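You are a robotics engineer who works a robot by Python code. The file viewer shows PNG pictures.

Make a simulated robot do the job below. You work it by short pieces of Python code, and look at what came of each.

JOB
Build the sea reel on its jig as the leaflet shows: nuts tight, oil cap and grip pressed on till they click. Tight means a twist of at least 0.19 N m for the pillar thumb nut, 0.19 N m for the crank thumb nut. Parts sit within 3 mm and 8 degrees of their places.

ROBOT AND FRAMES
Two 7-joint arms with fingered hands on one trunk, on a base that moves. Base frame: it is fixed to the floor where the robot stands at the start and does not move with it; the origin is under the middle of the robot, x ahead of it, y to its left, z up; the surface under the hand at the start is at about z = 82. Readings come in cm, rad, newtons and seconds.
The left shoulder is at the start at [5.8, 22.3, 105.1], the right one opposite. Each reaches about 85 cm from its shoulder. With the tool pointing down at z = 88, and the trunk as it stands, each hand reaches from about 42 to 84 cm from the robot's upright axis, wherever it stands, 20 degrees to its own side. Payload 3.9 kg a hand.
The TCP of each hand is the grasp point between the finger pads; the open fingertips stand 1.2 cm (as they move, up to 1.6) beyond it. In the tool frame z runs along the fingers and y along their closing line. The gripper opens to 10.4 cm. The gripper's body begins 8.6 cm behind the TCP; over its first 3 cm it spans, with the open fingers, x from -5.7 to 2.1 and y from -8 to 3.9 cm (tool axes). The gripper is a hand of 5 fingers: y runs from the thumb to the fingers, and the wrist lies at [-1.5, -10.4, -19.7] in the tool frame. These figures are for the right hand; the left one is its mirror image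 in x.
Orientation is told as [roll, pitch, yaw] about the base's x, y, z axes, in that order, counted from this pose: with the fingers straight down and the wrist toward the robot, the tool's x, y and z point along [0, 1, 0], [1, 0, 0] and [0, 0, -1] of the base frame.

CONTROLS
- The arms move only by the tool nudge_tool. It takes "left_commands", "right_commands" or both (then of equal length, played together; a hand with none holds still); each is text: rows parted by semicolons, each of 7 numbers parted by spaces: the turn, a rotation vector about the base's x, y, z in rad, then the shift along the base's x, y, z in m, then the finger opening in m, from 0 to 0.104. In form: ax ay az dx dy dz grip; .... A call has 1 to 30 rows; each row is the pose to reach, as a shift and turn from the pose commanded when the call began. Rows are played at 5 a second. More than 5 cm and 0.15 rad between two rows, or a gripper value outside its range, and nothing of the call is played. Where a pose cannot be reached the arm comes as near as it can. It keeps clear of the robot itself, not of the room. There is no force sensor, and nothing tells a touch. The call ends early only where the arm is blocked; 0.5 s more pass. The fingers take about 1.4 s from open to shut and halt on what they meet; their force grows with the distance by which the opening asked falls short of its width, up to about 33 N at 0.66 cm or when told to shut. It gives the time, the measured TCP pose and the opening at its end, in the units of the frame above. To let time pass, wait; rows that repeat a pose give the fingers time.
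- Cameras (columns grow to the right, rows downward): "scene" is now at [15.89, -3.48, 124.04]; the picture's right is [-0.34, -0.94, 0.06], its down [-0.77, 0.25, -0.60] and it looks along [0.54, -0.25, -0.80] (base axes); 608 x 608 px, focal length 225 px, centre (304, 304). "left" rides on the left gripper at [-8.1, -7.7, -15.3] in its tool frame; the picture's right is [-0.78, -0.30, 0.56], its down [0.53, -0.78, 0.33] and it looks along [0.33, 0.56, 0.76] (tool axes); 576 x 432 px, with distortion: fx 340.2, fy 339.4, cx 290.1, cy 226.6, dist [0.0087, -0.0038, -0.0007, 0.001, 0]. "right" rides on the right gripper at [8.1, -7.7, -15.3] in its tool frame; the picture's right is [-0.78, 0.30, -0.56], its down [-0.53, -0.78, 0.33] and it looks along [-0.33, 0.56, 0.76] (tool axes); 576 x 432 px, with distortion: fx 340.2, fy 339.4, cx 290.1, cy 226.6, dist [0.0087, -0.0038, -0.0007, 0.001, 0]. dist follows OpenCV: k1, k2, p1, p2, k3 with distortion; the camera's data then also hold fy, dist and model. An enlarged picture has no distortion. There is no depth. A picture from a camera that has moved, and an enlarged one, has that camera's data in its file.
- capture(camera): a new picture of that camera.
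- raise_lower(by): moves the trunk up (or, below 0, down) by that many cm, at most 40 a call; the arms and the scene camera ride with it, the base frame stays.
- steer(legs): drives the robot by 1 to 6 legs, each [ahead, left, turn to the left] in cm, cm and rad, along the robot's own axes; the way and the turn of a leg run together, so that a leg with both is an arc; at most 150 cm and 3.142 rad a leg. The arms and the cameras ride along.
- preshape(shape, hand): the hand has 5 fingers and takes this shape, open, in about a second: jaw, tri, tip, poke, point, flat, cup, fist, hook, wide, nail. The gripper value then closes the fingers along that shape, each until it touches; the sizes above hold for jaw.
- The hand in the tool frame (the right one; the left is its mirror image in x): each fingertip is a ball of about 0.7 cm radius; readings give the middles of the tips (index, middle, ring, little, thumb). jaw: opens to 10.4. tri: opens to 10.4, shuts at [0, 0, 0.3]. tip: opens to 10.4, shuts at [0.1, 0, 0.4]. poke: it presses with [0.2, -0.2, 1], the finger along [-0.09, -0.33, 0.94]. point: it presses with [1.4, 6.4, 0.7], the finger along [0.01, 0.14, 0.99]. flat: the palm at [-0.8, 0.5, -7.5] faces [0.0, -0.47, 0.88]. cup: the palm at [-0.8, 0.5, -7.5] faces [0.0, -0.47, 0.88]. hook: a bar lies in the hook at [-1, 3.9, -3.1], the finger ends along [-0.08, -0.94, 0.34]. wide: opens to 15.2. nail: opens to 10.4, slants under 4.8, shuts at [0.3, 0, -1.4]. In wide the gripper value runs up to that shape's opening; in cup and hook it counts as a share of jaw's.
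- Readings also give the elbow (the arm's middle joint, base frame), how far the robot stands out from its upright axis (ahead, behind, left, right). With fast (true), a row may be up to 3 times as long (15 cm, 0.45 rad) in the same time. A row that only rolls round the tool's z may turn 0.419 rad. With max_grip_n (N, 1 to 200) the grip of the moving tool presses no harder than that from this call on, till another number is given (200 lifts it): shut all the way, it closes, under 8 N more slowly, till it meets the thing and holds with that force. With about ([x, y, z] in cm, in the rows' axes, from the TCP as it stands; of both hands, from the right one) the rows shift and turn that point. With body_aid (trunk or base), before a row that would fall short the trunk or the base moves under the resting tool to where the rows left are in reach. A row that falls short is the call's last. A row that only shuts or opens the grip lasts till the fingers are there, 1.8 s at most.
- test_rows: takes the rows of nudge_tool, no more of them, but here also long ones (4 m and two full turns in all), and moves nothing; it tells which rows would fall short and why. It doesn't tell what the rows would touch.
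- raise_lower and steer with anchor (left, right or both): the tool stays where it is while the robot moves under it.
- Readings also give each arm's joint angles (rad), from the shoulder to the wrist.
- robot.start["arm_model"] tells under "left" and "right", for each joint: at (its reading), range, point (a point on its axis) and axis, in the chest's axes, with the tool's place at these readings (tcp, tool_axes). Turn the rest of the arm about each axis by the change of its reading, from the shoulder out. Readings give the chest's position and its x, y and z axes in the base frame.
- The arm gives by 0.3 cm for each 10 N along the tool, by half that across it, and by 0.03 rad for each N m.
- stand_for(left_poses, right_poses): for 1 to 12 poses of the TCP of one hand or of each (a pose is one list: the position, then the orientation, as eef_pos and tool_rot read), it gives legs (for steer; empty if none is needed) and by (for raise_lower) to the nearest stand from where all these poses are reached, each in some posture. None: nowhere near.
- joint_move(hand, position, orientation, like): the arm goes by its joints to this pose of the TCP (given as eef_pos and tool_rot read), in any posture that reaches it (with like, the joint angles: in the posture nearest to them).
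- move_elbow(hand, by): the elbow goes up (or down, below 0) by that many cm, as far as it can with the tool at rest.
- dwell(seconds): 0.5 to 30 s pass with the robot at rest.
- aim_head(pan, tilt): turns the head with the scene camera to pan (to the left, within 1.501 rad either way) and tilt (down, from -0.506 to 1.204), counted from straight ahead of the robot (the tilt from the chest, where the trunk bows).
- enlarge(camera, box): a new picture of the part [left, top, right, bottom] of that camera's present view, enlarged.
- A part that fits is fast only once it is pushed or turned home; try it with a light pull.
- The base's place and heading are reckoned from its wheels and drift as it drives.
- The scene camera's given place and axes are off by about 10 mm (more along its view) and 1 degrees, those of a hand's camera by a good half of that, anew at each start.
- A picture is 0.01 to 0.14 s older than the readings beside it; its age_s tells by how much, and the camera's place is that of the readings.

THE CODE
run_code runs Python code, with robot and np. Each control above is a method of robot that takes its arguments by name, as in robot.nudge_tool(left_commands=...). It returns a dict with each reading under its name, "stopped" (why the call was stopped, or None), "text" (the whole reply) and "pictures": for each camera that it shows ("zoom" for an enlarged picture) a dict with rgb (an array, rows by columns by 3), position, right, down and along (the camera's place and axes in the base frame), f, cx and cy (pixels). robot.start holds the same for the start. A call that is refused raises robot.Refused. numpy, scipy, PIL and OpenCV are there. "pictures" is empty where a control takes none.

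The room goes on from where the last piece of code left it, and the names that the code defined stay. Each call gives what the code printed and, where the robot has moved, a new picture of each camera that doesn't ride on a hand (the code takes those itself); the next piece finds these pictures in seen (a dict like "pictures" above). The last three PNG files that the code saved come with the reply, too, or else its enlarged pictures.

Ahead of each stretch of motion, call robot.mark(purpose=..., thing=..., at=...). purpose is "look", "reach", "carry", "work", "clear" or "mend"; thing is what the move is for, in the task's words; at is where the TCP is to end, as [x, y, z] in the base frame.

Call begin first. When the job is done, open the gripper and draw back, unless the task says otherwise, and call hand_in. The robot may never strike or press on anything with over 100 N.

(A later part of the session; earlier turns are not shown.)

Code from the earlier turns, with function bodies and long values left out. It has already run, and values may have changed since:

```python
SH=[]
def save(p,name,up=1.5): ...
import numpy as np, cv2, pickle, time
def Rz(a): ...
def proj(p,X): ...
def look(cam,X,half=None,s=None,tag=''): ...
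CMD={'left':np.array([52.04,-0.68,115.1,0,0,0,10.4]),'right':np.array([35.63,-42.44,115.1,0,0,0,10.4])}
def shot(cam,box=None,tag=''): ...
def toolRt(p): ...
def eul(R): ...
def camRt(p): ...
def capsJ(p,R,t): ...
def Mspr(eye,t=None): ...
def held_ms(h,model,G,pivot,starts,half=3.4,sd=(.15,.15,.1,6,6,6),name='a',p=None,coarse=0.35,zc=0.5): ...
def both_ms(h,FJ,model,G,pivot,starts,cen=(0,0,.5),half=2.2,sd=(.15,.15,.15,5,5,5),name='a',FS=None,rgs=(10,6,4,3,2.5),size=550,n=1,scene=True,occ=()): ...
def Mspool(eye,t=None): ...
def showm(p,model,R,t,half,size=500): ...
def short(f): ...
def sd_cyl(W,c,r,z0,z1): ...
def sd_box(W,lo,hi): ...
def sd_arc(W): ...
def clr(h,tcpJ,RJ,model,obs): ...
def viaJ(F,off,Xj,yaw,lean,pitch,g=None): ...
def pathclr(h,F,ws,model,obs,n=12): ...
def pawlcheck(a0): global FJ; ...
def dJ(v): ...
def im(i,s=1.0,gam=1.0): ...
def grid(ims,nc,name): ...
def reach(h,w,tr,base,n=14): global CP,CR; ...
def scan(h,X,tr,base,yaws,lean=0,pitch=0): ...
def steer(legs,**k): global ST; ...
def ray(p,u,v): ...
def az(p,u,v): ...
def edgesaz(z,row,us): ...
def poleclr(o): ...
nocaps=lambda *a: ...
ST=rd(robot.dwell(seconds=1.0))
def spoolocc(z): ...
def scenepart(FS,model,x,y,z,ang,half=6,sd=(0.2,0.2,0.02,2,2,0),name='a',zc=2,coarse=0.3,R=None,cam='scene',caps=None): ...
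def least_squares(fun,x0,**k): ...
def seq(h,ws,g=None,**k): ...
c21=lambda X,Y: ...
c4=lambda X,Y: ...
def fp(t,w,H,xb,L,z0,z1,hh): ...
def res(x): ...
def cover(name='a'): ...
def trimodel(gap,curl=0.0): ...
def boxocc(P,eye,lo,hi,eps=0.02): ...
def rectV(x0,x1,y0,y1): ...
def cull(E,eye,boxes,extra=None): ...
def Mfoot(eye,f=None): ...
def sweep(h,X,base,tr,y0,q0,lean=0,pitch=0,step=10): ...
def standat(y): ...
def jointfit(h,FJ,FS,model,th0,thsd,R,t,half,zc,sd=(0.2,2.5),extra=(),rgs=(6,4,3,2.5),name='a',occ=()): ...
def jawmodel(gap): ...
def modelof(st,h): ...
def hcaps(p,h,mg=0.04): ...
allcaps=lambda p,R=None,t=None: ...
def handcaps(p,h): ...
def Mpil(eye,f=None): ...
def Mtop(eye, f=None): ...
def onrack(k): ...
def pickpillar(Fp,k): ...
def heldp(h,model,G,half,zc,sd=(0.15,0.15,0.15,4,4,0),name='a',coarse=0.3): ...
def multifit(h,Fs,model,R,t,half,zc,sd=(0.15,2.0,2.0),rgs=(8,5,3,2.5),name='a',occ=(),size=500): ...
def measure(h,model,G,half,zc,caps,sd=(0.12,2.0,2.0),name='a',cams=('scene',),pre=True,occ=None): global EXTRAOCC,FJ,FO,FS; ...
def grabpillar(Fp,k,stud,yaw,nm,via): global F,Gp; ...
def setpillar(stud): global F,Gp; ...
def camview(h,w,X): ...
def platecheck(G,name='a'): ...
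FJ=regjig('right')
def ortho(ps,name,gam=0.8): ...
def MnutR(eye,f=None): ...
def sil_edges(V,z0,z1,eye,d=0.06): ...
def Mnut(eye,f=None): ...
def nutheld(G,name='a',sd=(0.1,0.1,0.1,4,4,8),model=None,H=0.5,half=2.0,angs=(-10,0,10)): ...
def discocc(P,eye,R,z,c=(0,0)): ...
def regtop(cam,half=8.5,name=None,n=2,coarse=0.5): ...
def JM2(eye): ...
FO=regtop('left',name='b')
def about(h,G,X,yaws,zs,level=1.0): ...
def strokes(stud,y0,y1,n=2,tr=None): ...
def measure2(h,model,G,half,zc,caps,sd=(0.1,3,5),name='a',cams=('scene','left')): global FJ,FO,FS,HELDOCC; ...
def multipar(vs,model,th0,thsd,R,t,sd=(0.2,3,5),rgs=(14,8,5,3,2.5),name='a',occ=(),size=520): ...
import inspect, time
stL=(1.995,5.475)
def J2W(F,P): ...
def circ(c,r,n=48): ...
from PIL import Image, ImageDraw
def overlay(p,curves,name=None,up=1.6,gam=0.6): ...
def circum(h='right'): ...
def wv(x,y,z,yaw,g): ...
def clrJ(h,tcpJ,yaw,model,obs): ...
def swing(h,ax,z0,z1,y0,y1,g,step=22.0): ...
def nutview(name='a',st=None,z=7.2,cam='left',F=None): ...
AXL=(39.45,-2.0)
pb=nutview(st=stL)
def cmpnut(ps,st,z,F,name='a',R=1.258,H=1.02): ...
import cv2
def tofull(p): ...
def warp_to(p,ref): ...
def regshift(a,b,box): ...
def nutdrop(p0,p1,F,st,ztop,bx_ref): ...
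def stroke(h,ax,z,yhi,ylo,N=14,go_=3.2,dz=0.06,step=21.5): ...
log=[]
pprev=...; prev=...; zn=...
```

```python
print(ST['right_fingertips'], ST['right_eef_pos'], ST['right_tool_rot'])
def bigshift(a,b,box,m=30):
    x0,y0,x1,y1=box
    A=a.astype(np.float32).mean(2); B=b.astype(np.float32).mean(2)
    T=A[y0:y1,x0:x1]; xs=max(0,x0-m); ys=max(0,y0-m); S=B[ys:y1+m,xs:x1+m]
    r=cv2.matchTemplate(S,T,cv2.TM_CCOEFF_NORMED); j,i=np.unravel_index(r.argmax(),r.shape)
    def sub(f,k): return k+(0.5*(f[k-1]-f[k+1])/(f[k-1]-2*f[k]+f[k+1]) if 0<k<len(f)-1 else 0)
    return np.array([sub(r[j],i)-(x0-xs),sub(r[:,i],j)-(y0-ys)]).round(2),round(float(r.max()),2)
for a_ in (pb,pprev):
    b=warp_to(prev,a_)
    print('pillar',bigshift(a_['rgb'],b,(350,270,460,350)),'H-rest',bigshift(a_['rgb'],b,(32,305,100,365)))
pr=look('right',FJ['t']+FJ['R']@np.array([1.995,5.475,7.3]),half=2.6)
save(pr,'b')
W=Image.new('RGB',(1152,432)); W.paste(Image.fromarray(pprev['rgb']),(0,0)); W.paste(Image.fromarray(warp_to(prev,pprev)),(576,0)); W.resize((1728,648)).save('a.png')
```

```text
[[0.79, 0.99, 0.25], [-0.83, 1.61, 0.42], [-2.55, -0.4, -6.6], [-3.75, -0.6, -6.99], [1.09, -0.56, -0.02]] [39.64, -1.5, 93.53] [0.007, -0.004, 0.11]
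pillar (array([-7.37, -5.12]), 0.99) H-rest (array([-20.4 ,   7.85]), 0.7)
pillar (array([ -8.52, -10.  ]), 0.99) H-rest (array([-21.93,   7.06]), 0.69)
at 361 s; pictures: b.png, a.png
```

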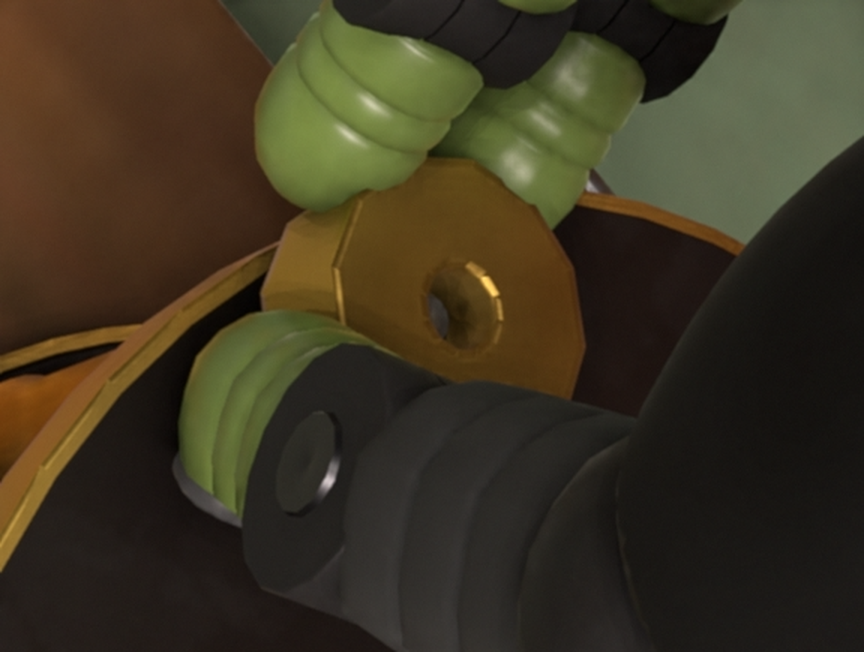

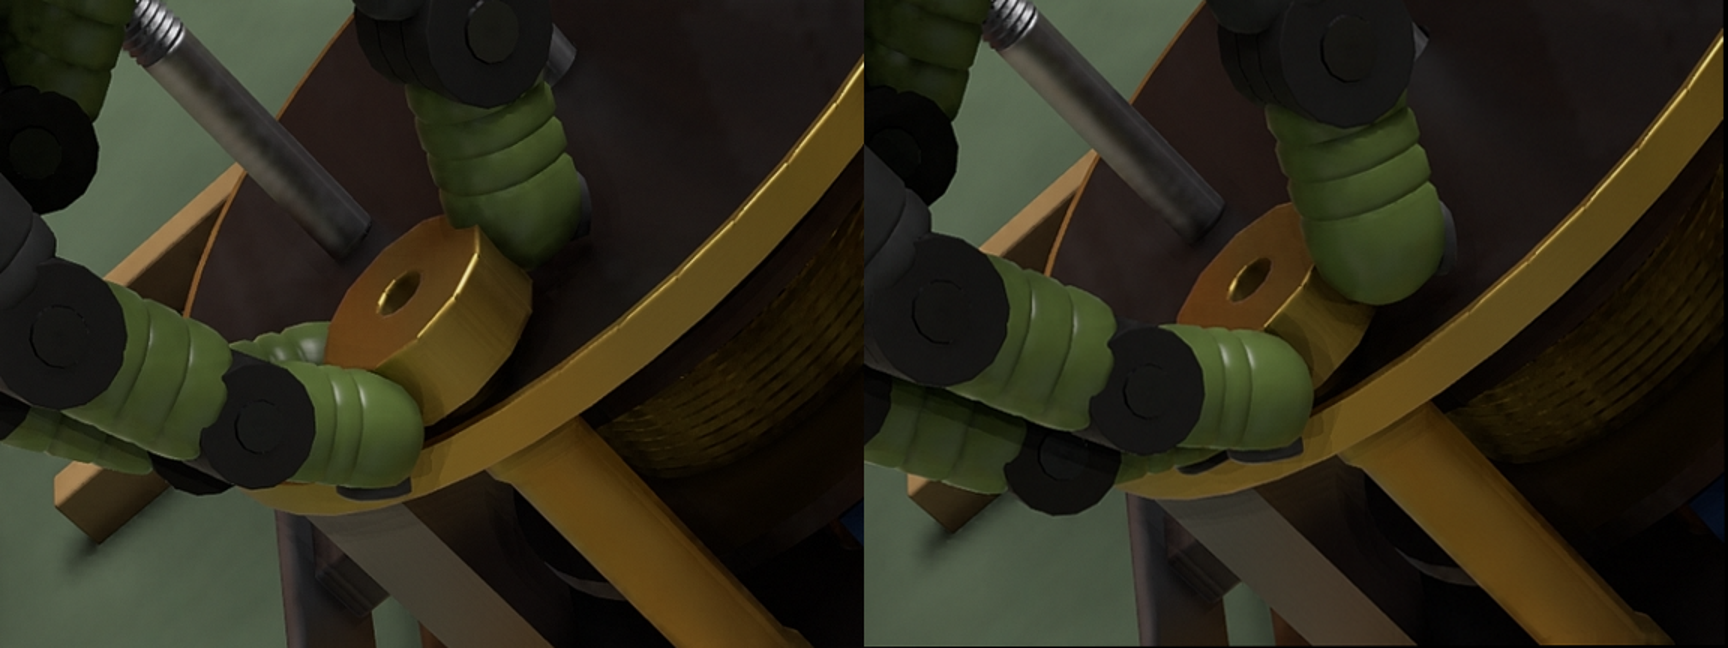

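```python
h='right'
def nutangle(st,z,name='a',cams=('right','left'),a0s=(0,10,20),model=None,H=0.5,half=2.0):
    model=model or Mnut
    Fs={}
    for c in cams: Fs[c]=regtop(c)
    best=None
    for a0 in a0s:
        G,F=multifit('right',Fs,model,Rz(np.radians(a0)),np.array([st[0],st[1],z]),half,H,sd=(0.06,0.7,8),name=name,occ=())
        sc=sum(q[1]*q[2] for q in F['q'])/sum(q[2] for q in F['q']) if isinstance(F['q'],list) else 0
        if best is None or sc<best[0]: best=(sc,F,a0)
    return best[1]
z=93.47
c=CMD[h].copy(); w1=c.copy(); w1[6]=3.4
seq(h,[w1]+swing(h,AXL,c[2],z,c[3],50,3.4))
p_open=nutview(st=stL,z=7.2)
print(nutdrop(pprev,p_open,FO,stL,zn+1.02,(20,10,130,90)))
F=nutangle(stL,6.8)
print(F['t'],eul(F['R']))
```

```text
right t 362.6 at [39.65 -2.02 93.71 50.02 -0.29 -0.23  3.35] err [ 0.2  -0.02  0.24  0.02 -0.29 -0.23] q [ 1.61  0.4  -1.7   1.95  1.04 -0.98  0.85] elbow [ 31. -41. 117.]
(-0.005244111961985868, 0.007783421194584435, 0.97, 0.99)
t [36.57 -6.85 85.81] rpy [  0.1  -0.4 -13.8] q (0.48, 450, 494) sd [0.01 0.01 0.02 0.07 0.08 0.06]
t [36.33 -6.92 85.76] rpy [ -0.3  -0.1 -14.3] q (0.26, 757, 775) sd [0.01 0.02 0.01 0.04 0.06 0.08]
t [2.   5.45 6.85] rpy [0.  0.2 5.6] q [('right', 0.26, 168), ('left', 0.51, 108)] sd [0.   0.   0.   0.26 0.31 0.53]
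t [2.   5.45 6.85] rpy [-0.   0.2  5.9] q [('right', 0.23, 167), ('left', 0.49, 108)] sd [0.   0.   0.   0.26 0.31 0.53]
t [1.99 5.45 6.85] rpy [-0.1  0.2 13. ] q [('right', 0.69, 157), ('left', 0.39, 109)] sd [0.   0.   0.   0.3  0.33 0.69]
[1.996 5.454 6.851] [-0.04   0.218  5.927]
at 363 s; pictures: scene, a.png
```

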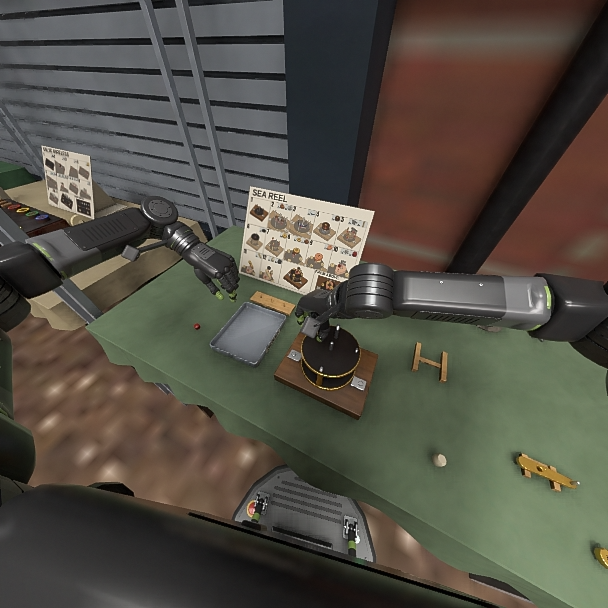

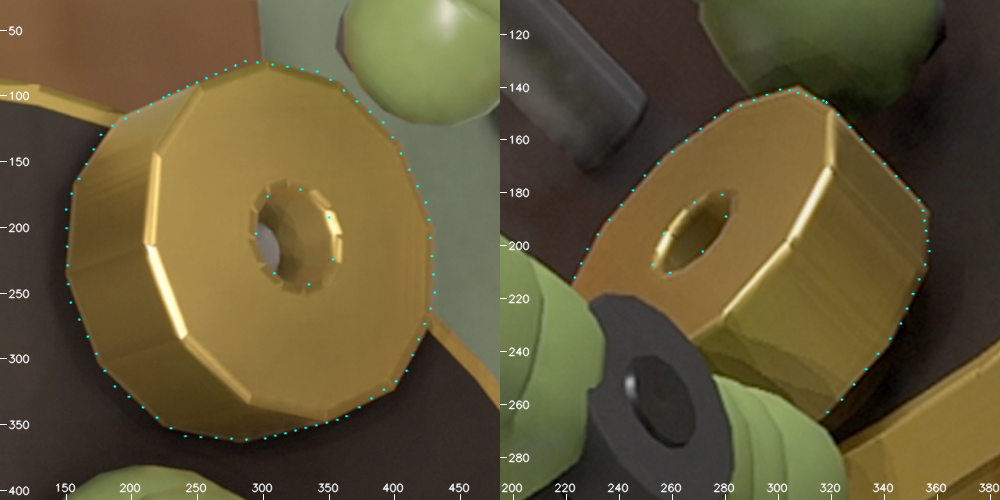

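```python
z=93.3
seq(h,[wv(AXL[0],AXL[1],z,50,3.4),wv(AXL[0],AXL[1],z,50,0)],max_grip_n=28)
print(ST['right_fingertips'])
Fa=regtop('right'); Ra,ta=toolRt(Fa['views'][0]); print('hand yaw in jig',eul(Fa['R'].T@Ra))
seq(h,swing(h,AXL,z,z,50,20,0,step=6))
print(ST['right_fingertips'])
Fb=regtop('right'); Rb,tb=toolRt(Fb['views'][0]); print('hand yaw in jig',eul(Fb['R'].T@Rb))
F=nutangle(stL,6.85,a0s=(0,10,20))
print(F['t'],eul(F['R']))
```

```text
right t 364.3 at [39.48 -2.14 93.41 49.96 -0.17  0.    1.53] err [ 0.03 -0.14  0.11 -0.04 -0.17  0.  ] q [ 1.6   0.4  -1.7   1.95  1.04 -0.98  0.85] elbow [ 31. -41. 117.]
[[0.89, 1.41, 0.37], [-1.0, 1.49, 0.29], [-2.59, -0.7, -6.0], [-3.63, -0.66, -6.65], [-0.06, -1.61, 0.24]]
t [36.46 -7.03 85.73] rpy [ -0.1  -0.4 -14.1] q (0.5, 454, 484) sd [0.01 0.01 0.02 0.07 0.08 0.06]
hand yaw in jig [-179.813   -0.226  153.998]
right t 365.8 at [39.46 -2.15 93.36 20.34  0.06  0.06  1.25] err [ 0.01 -0.15  0.06  0.34  0.06  0.06] q [ 1.57  0.28 -1.68  1.99  0.84 -1.36  1.45] elbow [ 32. -37. 116.]
[[0.99, 1.1, 0.28], [-0.96, 1.31, 0.34], [-2.51, -0.4, -6.71], [-3.71, -0.55, -7.15], [-0.55, -1.27, 0.18]]
t [36.4  -7.06 85.64] rpy [ -0.2  -0.4 -14.4] q (0.48, 399, 419) sd [0.02 0.01 0.02 0.05 0.11 0.1 ]
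hand yaw in jig [-179.667   -0.423  124.702]
t [36.4  -7.06 85.64] rpy [ -0.2  -0.4 -14.4] q (0.48, 400, 419) sd [0.02 0.01 0.02 0.05 0.11 0.1 ]
t [36.29 -7.13 85.78] rpy [ -0.3  -0.1 -14.4] q (0.28, 771, 786) sd [0.01 0.03 0.01 0.04 0.05 0.08]
t [2.03 5.44 6.83] rpy [-0.3 -0.2  4.3] q [('right', 0.41, 53), ('left', 0.3, 59)] sd [0.01 0.01 0.01 0.4  0.49 1.13]
t [2.03 5.44 6.83] rpy [-0.3 -0.1  5.2] q [('right', 0.42, 54), ('left', 0.31, 60)] sd [0.01 0.01 0.01 0.42 0.48 1.09]
t [2.02 5.45 6.83] rpy [-0.1  0.1 18.6] q [('right', 0.92, 45), ('left', 0.49, 59)] sd [0.01 0.01 0.01 0.44 0.49 1.5 ]
[2.034 5.436 6.829] [-0.311 -0.186  4.291]
at 366 s; pictures: scene, a.png
```

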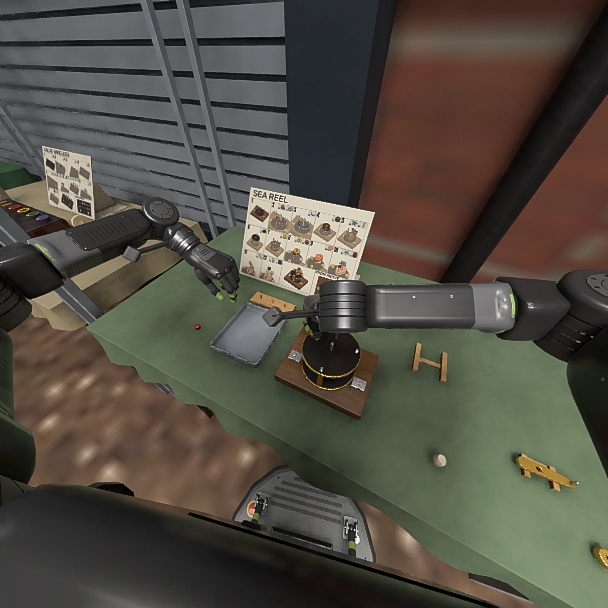

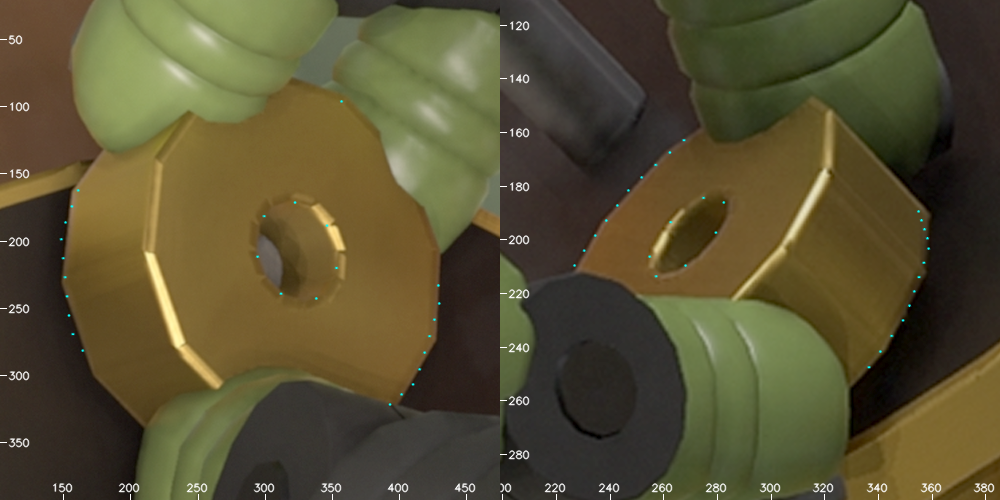

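```python
for i,p in enumerate(SH[:60]):
    print(i,p.get('cam'),p.get('tag'),None if p.get('box') is None else np.round(p['box']).astype(int).tolist(),np.round(p['position'],0),round(p['f']))
p0=robot.start['pictures']['scene']
Image.fromarray(p0['rgb']).resize((1216,1216),Image.LANCZOS).save('a.png')
```

```text
0 scene start [216, 284, 318, 386] [ 16.  -3. 124.] 1339
1 scene start [316, 229, 418, 331] [ 16.  -3. 124.] 1339
2 scene start [259, 179, 361, 281] [ 16.  -3. 124.] 1339
3 scene start [384, 269, 486, 371] [ 16.  -3. 124.] 1339
4 scene start [389, 189, 491, 291] [ 16.  -3. 124.] 1339
5 scene start [459, 299, 561, 401] [ 16.  -3. 124.] 1339
6 scene start [1, 294, 103, 396] [ 16.  -3. 124.] 1339
7 scene start [99, 239, 201, 341] [ 16.  -3. 124.] 1339
8 scene start [174, 239, 276, 341] [ 16.  -3. 124.] 1339
9 scene start [202, 270, 332, 400] [ 16.  -3. 124.] 1051
10 scene  None [ 16.  -3. 124.] 225
11 left  None [ 44.  -9. 130.] 340
12 right  None [ 28. -34. 130.] 340
13 scene  None [ 16.   3. 124.] 225
14 scene jig [357, 287, 467, 397] [ 16.   3. 124.] 1242
15 scene ratchet [189, 211, 291, 313] [ 16.   3. 124.] 1339
16 scene pillars [284, 211, 386, 313] [ 16.   3. 124.] 1339
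17 scene pinion [449, 211, 551, 313] [ 16.   3. 124.] 1339
18 scene plate [506, 309, 608, 411] [ 16.   3. 124.] 1339
19 scene  None [ 13.  -8. 124.] 225
20 scene plate [196, 232, 276, 312] [ 13.  -8. 124.] 1708
21 scene far [225, 150, 355, 280] [ 13.  -8. 124.] 1051
22 scene near [285, 225, 415, 355] [ 13.  -8. 124.] 1051
23 scene jig [75, 305, 205, 435] [ 13.  -8. 124.] 1051
24 scene cover [99, 187, 201, 289] [ 13.  -8. 124.] 1339
25 scene hand [259, 49, 361, 151] [ 13.  -8. 124.] 1339
26 right hand [170, 212, 430, 408] [ 28. -35. 130.] 755
27 right plate [53, 183, 203, 296] [ 28. -35. 130.] 1303
28 right cover [166, 101, 262, 173] [ 28. -35. 130.] 2042
29 right pinion [95, 42, 191, 114] [ 28. -35. 130.] 2043
30 right nut [191, 235, 287, 307] [ 28. -35. 130.] 2040
31 right spring [156, 315, 252, 387] [ 28. -35. 130.] 2042
32 right pawlA [4, 357, 104, 432] [ 28. -35. 130.] 1957
33 right star [283, 227, 379, 299] [ 28. -35. 130.] 2043
34 left jig [420, 315, 576, 432] [ 44.  -9. 130.] 1265
35 left pinion [442, 99, 559, 187] [ 44.  -9. 130.] 1684
36 left nut [353, 267, 472, 357] [ 44.  -9. 130.] 1655
37 left pil [267, 314, 383, 401] [ 44.  -9. 130.] 1690
38 left ratchet [169, 360, 265, 432] [ 44.  -9. 130.] 2042
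39 left leaf [308, 197, 423, 284] [ 44.  -9. 130.] 1702
40 left leaf2 [237, 156, 364, 251] [ 44.  -9. 130.] 1540
41 right tip [258, 171, 354, 243] [ 28. -35. 130.] 2042
42 right tip [189, 344, 306, 432] [ 28. -35. 130.] 1671
43 left tip [226, 170, 322, 242] [ 44.  -9. 130.] 2042
44 left tip [276, 342, 396, 432] [ 44.  -9. 130.] 1636
45 left  [352, 215, 448, 287] [ 44.  -9. 130.] 2050
46 scene hand [245, 0, 415, 170] [ 13.  -8. 124.] 804
47 right  None [ 28. -35. 130.] 340
48 scene hand [265, 44, 367, 146] [ 13.  -8. 124.] 1339
49 right hand [275, 196, 445, 324] [ 28. -35. 130.] 1156
50 right hand [205, 304, 375, 432] [ 28. -35. 130.] 1153
51 scene  [270, 114, 371, 215] [ 13.  -8. 124.] 1347
52 right  None [ 18. -40. 121.] 340
53 right  [224, 190, 445, 356] [ 18. -40. 121.] 887
54 right  [3, 259, 99, 331] [ 18. -40. 121.] 2047
55 right  [158, 337, 254, 409] [ 18. -40. 121.] 2042
56 right  [232, 309, 328, 381] [ 18. -40. 121.] 2042
57 right  [186, 197, 282, 269] [ 18. -40. 121.] 2040
58 right  [184, 155, 280, 227] [ 18. -40. 121.] 2042
59 right  [211, 231, 307, 303] [ 18. -40. 121.] 2040
at 366 s; pictures: a.png
```

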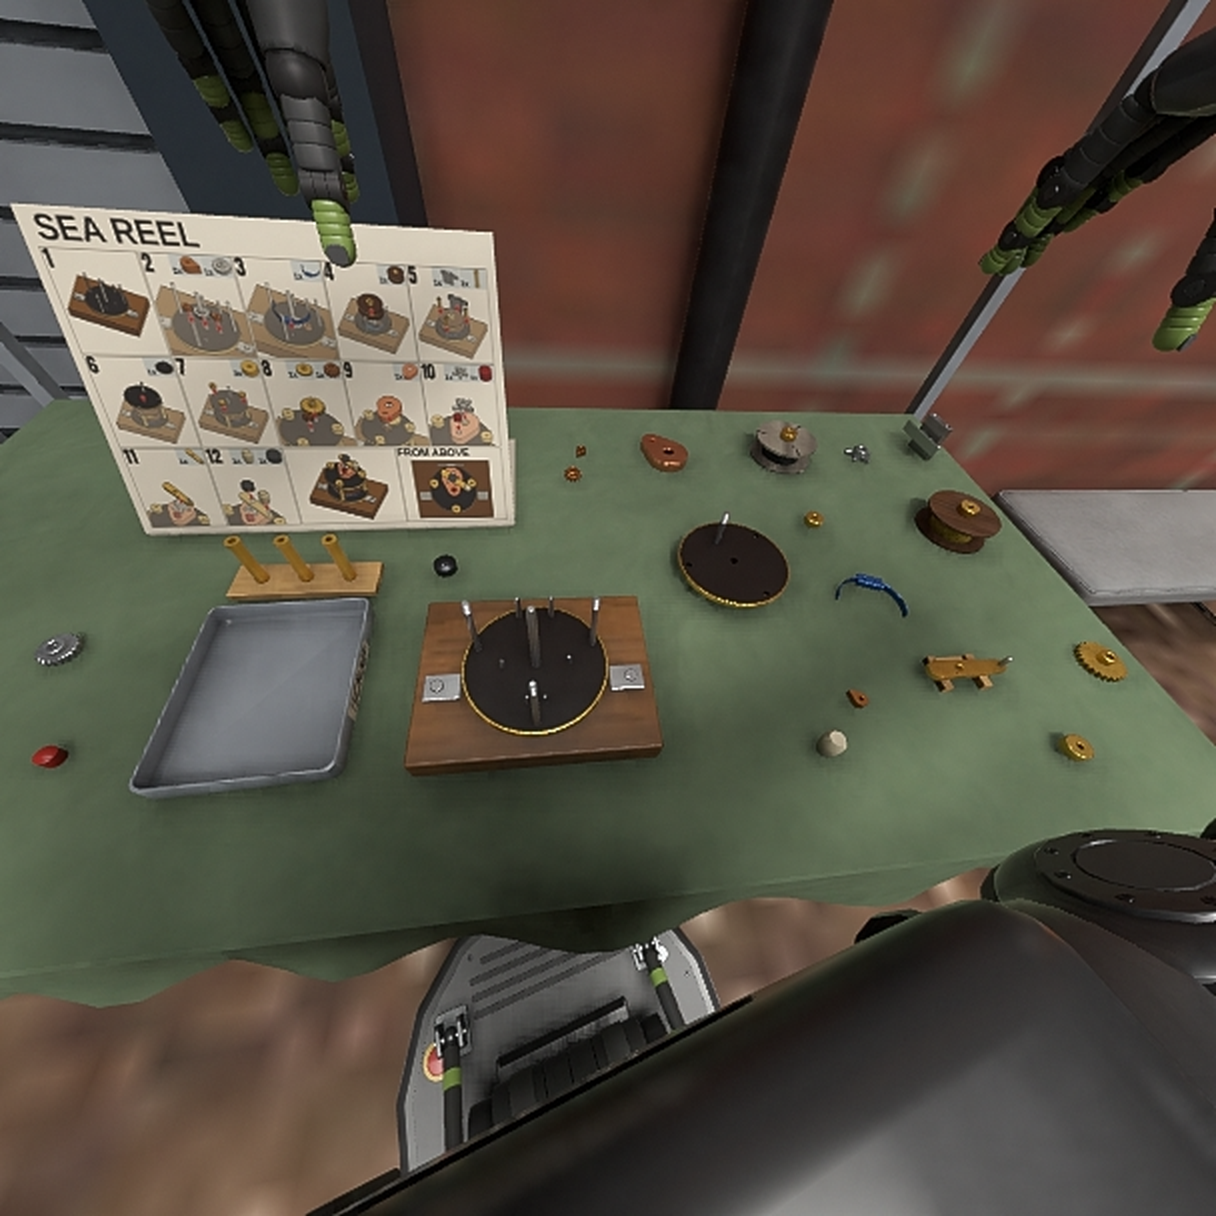

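```python
Image.fromarray(SH[40]['rgb']).resize((1440,1080),Image.LANCZOS).save('a.png')
Image.fromarray(SH[39]['rgb']).resize((1440,1080),Image.LANCZOS).save('b.png')
p=shot('scene',[236,200,338,302]); Image.fromarray(p['rgb']).resize((1216,1216),Image.LANCZOS).save('c.png')
```

```text
at 366 s; pictures: a.png, b.png, c.png
```

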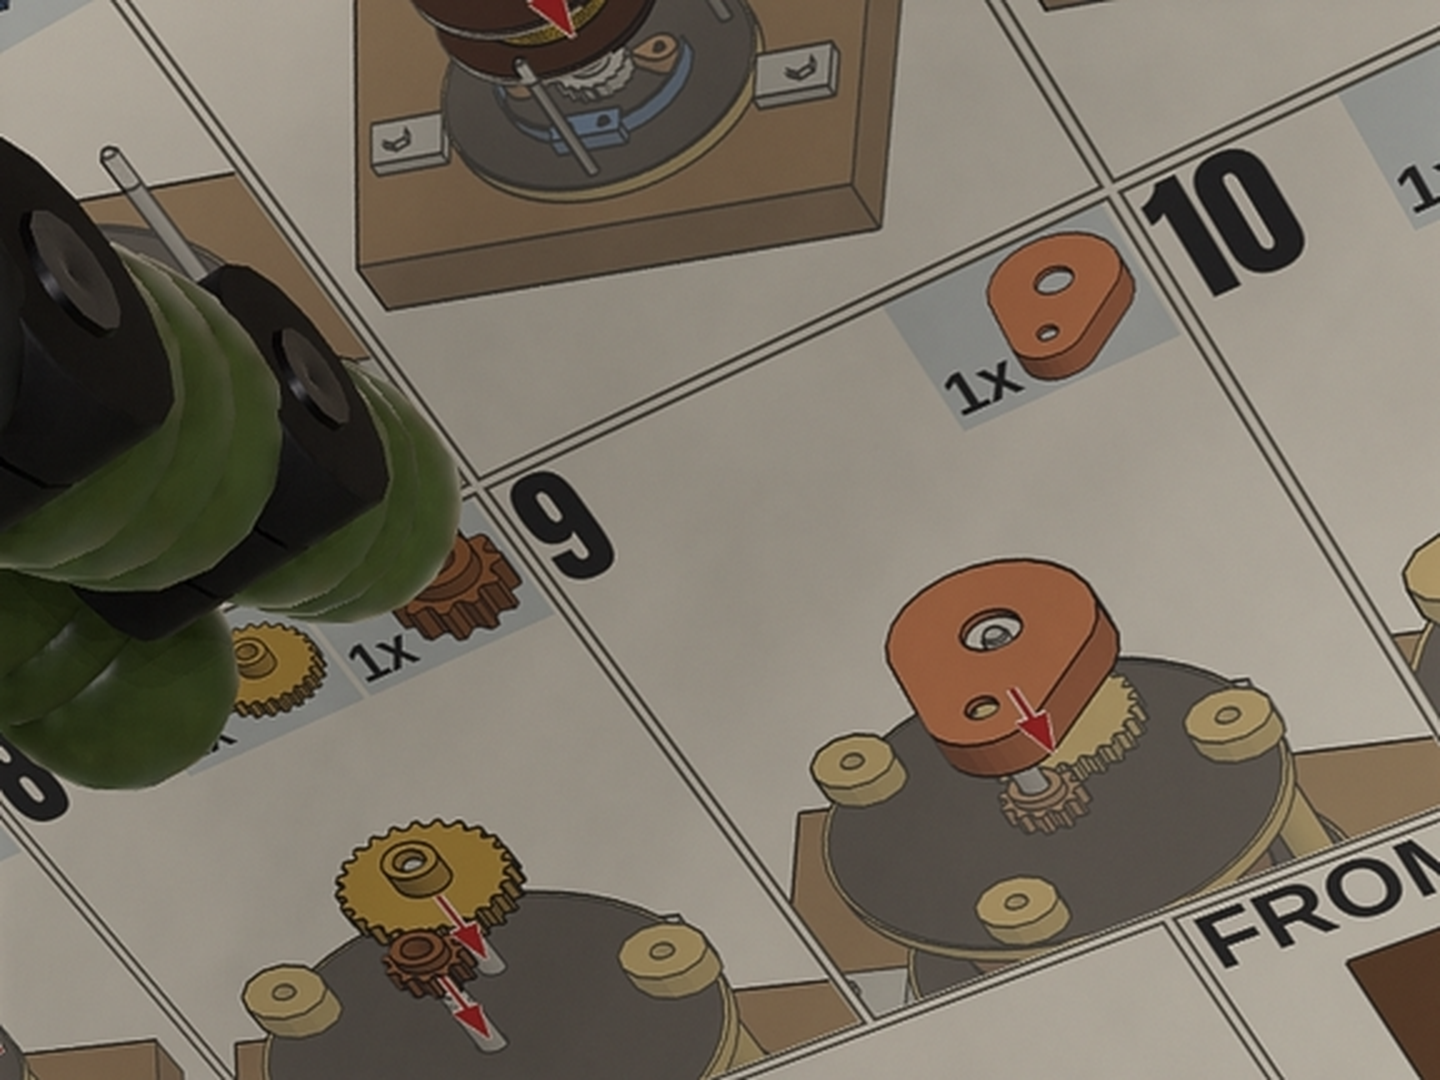

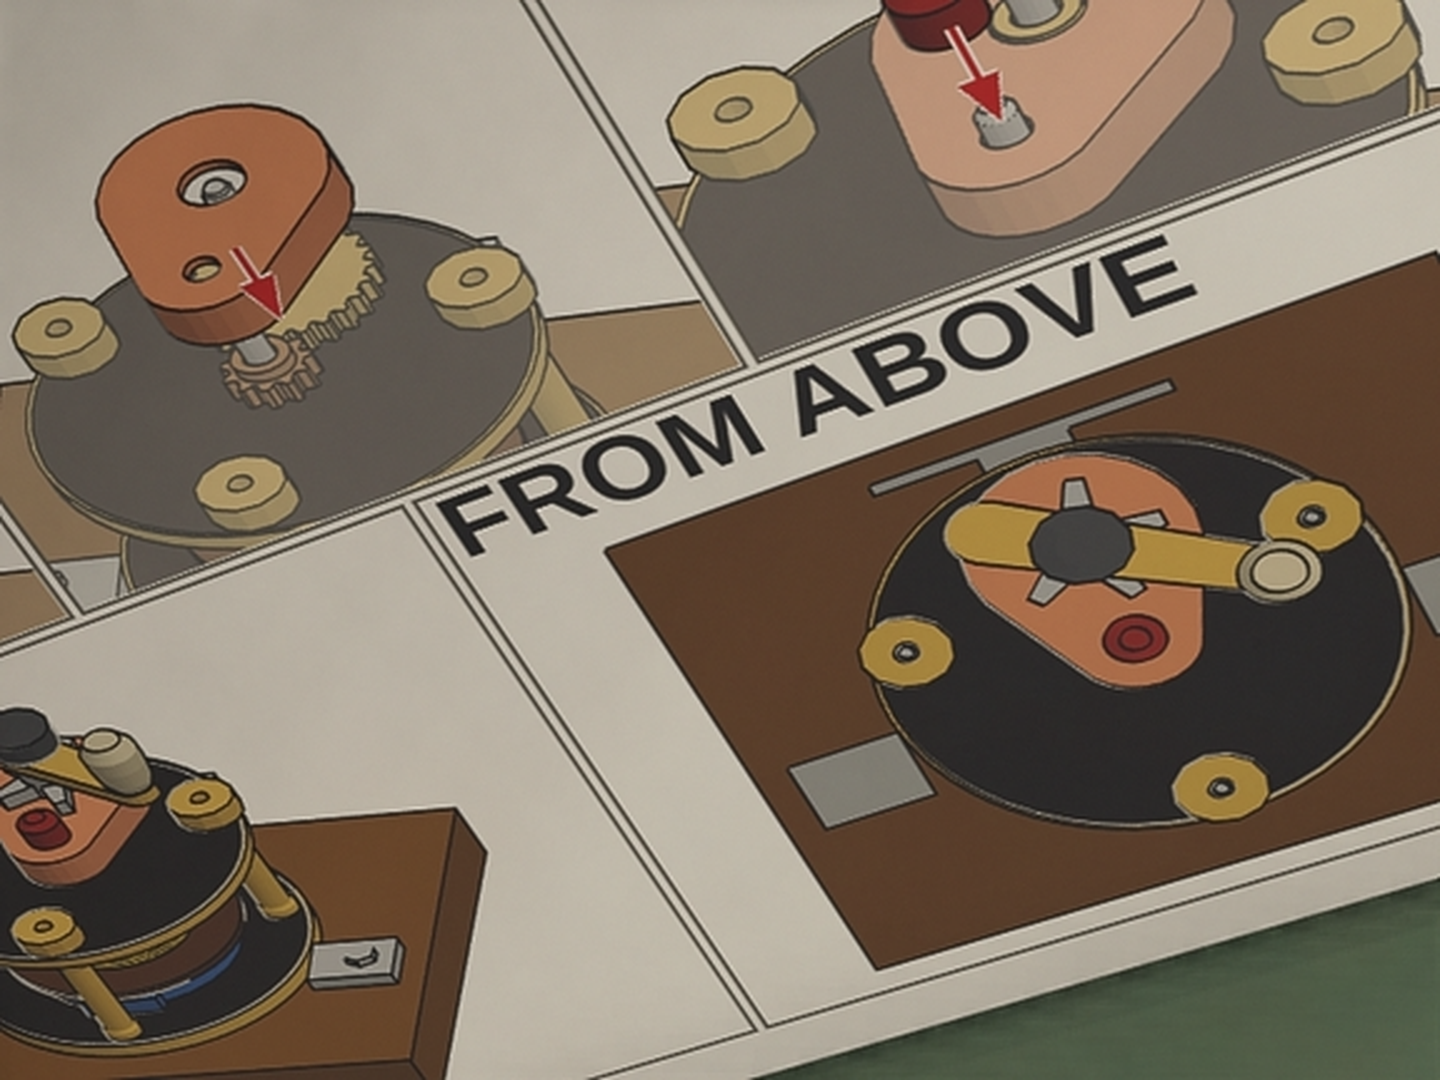

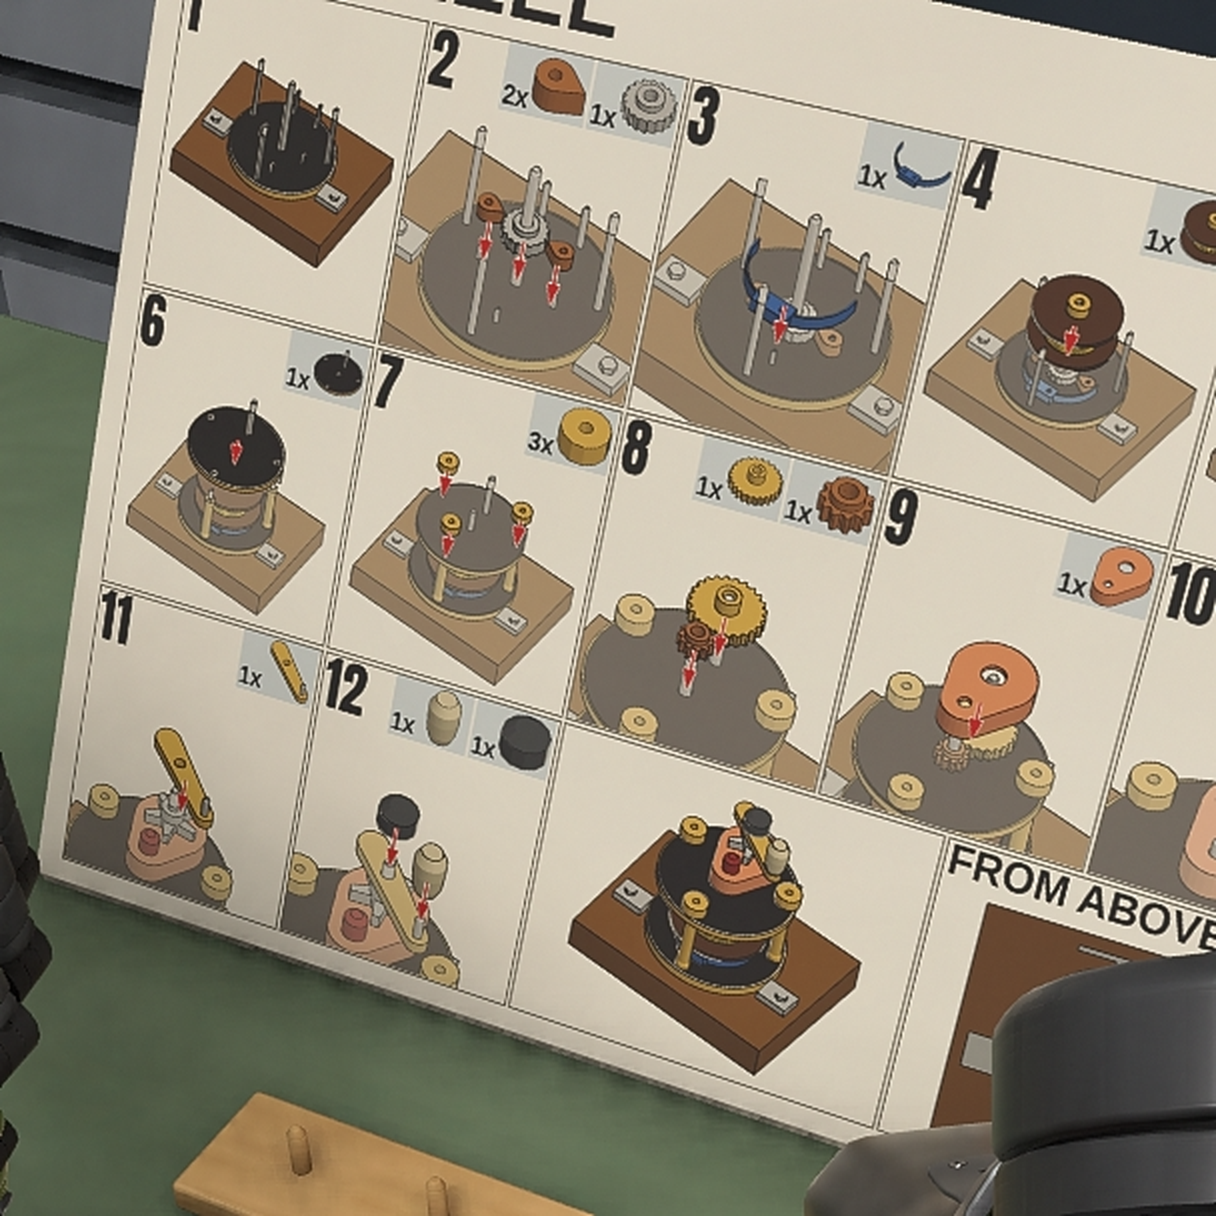

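```python
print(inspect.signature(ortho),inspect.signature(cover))
print(short(ortho))
for i,p in enumerate(SH):
    if p['f']<700: print(i,p.get('cam'),p.get('tag'),np.round(p['position'],0),np.round(p['along'],2),round(p['f']),p['st'].get('time_s') if isinstance(p.get('st'),dict) else '')
```

```text
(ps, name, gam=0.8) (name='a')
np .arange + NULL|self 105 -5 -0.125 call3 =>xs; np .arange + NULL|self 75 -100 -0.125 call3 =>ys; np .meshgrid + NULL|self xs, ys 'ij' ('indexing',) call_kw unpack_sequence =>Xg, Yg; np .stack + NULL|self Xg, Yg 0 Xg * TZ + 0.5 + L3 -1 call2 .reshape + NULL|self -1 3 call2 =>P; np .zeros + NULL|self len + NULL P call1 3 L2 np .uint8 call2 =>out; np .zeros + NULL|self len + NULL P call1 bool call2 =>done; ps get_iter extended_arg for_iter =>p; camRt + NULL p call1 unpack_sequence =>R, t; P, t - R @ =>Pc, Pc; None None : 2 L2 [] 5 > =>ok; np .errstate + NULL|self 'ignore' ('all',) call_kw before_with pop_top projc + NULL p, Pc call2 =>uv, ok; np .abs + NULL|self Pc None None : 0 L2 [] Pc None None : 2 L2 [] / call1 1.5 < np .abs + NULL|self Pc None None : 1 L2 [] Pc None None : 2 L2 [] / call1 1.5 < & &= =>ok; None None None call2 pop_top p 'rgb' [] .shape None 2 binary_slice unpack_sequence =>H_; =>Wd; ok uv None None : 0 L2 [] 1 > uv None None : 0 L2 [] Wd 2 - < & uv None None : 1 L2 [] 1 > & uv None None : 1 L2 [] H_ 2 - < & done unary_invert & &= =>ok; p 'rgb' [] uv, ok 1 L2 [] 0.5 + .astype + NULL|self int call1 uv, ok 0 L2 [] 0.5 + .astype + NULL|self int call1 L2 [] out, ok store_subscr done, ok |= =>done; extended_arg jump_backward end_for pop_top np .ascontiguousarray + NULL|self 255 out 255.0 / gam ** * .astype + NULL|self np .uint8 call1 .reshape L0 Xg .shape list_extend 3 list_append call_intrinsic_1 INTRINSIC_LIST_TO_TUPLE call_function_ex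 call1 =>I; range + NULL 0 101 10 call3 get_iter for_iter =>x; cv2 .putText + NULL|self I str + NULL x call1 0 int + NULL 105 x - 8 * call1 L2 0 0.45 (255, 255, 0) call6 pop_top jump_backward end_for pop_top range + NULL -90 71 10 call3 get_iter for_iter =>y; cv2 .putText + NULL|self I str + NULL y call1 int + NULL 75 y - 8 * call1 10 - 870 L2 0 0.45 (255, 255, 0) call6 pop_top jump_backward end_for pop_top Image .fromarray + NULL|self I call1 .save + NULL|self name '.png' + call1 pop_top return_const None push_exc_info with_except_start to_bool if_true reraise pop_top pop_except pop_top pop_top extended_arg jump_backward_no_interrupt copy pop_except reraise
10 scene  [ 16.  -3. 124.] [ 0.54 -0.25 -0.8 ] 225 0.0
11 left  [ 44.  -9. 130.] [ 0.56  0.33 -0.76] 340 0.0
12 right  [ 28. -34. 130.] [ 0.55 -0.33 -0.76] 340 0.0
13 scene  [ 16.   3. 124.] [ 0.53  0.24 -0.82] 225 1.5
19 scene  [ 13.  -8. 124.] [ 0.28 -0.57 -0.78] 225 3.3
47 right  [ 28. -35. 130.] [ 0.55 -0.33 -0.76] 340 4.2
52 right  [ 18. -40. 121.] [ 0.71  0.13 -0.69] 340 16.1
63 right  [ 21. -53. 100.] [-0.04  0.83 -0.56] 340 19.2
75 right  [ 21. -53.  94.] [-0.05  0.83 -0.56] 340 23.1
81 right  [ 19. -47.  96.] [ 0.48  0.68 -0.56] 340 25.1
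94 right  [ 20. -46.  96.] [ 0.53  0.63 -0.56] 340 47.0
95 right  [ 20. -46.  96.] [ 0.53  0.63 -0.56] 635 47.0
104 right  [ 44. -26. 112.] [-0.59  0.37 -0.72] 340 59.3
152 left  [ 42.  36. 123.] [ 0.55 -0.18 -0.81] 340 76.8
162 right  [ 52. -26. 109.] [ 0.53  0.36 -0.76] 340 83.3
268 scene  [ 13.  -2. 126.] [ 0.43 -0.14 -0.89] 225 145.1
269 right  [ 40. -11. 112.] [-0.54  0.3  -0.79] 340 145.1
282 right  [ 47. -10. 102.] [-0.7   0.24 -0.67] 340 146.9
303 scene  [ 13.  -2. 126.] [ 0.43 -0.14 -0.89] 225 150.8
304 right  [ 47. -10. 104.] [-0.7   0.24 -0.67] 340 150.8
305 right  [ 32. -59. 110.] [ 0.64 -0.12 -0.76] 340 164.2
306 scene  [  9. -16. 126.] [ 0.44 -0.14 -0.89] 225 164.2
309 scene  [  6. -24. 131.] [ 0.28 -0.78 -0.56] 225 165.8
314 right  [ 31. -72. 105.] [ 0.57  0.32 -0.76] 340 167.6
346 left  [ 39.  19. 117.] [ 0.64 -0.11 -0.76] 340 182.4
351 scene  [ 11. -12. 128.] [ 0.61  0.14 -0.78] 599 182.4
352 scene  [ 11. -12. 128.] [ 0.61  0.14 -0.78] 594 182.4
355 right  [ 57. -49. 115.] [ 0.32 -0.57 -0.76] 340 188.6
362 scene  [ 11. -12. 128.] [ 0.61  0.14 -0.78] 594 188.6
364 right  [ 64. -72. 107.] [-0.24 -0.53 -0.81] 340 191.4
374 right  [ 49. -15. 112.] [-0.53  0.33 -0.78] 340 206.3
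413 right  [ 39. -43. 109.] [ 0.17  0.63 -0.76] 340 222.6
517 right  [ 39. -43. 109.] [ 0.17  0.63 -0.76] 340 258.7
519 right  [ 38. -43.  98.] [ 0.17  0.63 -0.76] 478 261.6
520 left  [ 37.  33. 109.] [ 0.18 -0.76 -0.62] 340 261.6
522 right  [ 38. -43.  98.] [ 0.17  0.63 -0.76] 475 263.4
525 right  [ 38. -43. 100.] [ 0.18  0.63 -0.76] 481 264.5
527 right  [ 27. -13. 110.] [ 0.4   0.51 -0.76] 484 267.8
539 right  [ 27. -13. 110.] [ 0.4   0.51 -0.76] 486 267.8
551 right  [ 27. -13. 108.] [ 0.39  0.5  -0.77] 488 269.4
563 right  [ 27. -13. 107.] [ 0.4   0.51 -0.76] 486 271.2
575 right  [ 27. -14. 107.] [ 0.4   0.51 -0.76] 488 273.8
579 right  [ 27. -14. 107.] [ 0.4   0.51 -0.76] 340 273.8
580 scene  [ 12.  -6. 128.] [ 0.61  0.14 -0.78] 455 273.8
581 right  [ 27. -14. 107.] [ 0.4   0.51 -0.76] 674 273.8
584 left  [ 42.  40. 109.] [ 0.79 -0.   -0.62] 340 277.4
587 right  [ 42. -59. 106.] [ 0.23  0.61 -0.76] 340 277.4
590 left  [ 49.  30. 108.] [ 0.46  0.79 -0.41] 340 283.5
at 366 s; pictures: none, as the robot has not moved
```

```python
def big(i,s=1.6,gam=0.8):
    a=(255*(SH[i]['rgb']/255.)**gam).astype(np.uint8); I=Image.fromarray(a); return I.resize((int(I.width*s),int(I.height*s)),Image.LANCZOS)
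def paste(ims,nc,name):
    w=max(I.width for I in ims); hh=max(I.height for I in ims); nr=(len(ims)+nc-1)//nc
    W=Image.new('RGB',(w*nc,hh*nr))
    for k,I in enumerate(ims): W.paste(I,(w*(k%nc),hh*(k//nc)))
    W.save(name+'.png')
paste([big(13),big(19)],2,'a')
paste([big(11),big(12),big(152),big(590)],2,'b')
paste([big(309),big(306)],2,'c')
```

```text
at 366 s; pictures: a.png, b.png, c.png
```

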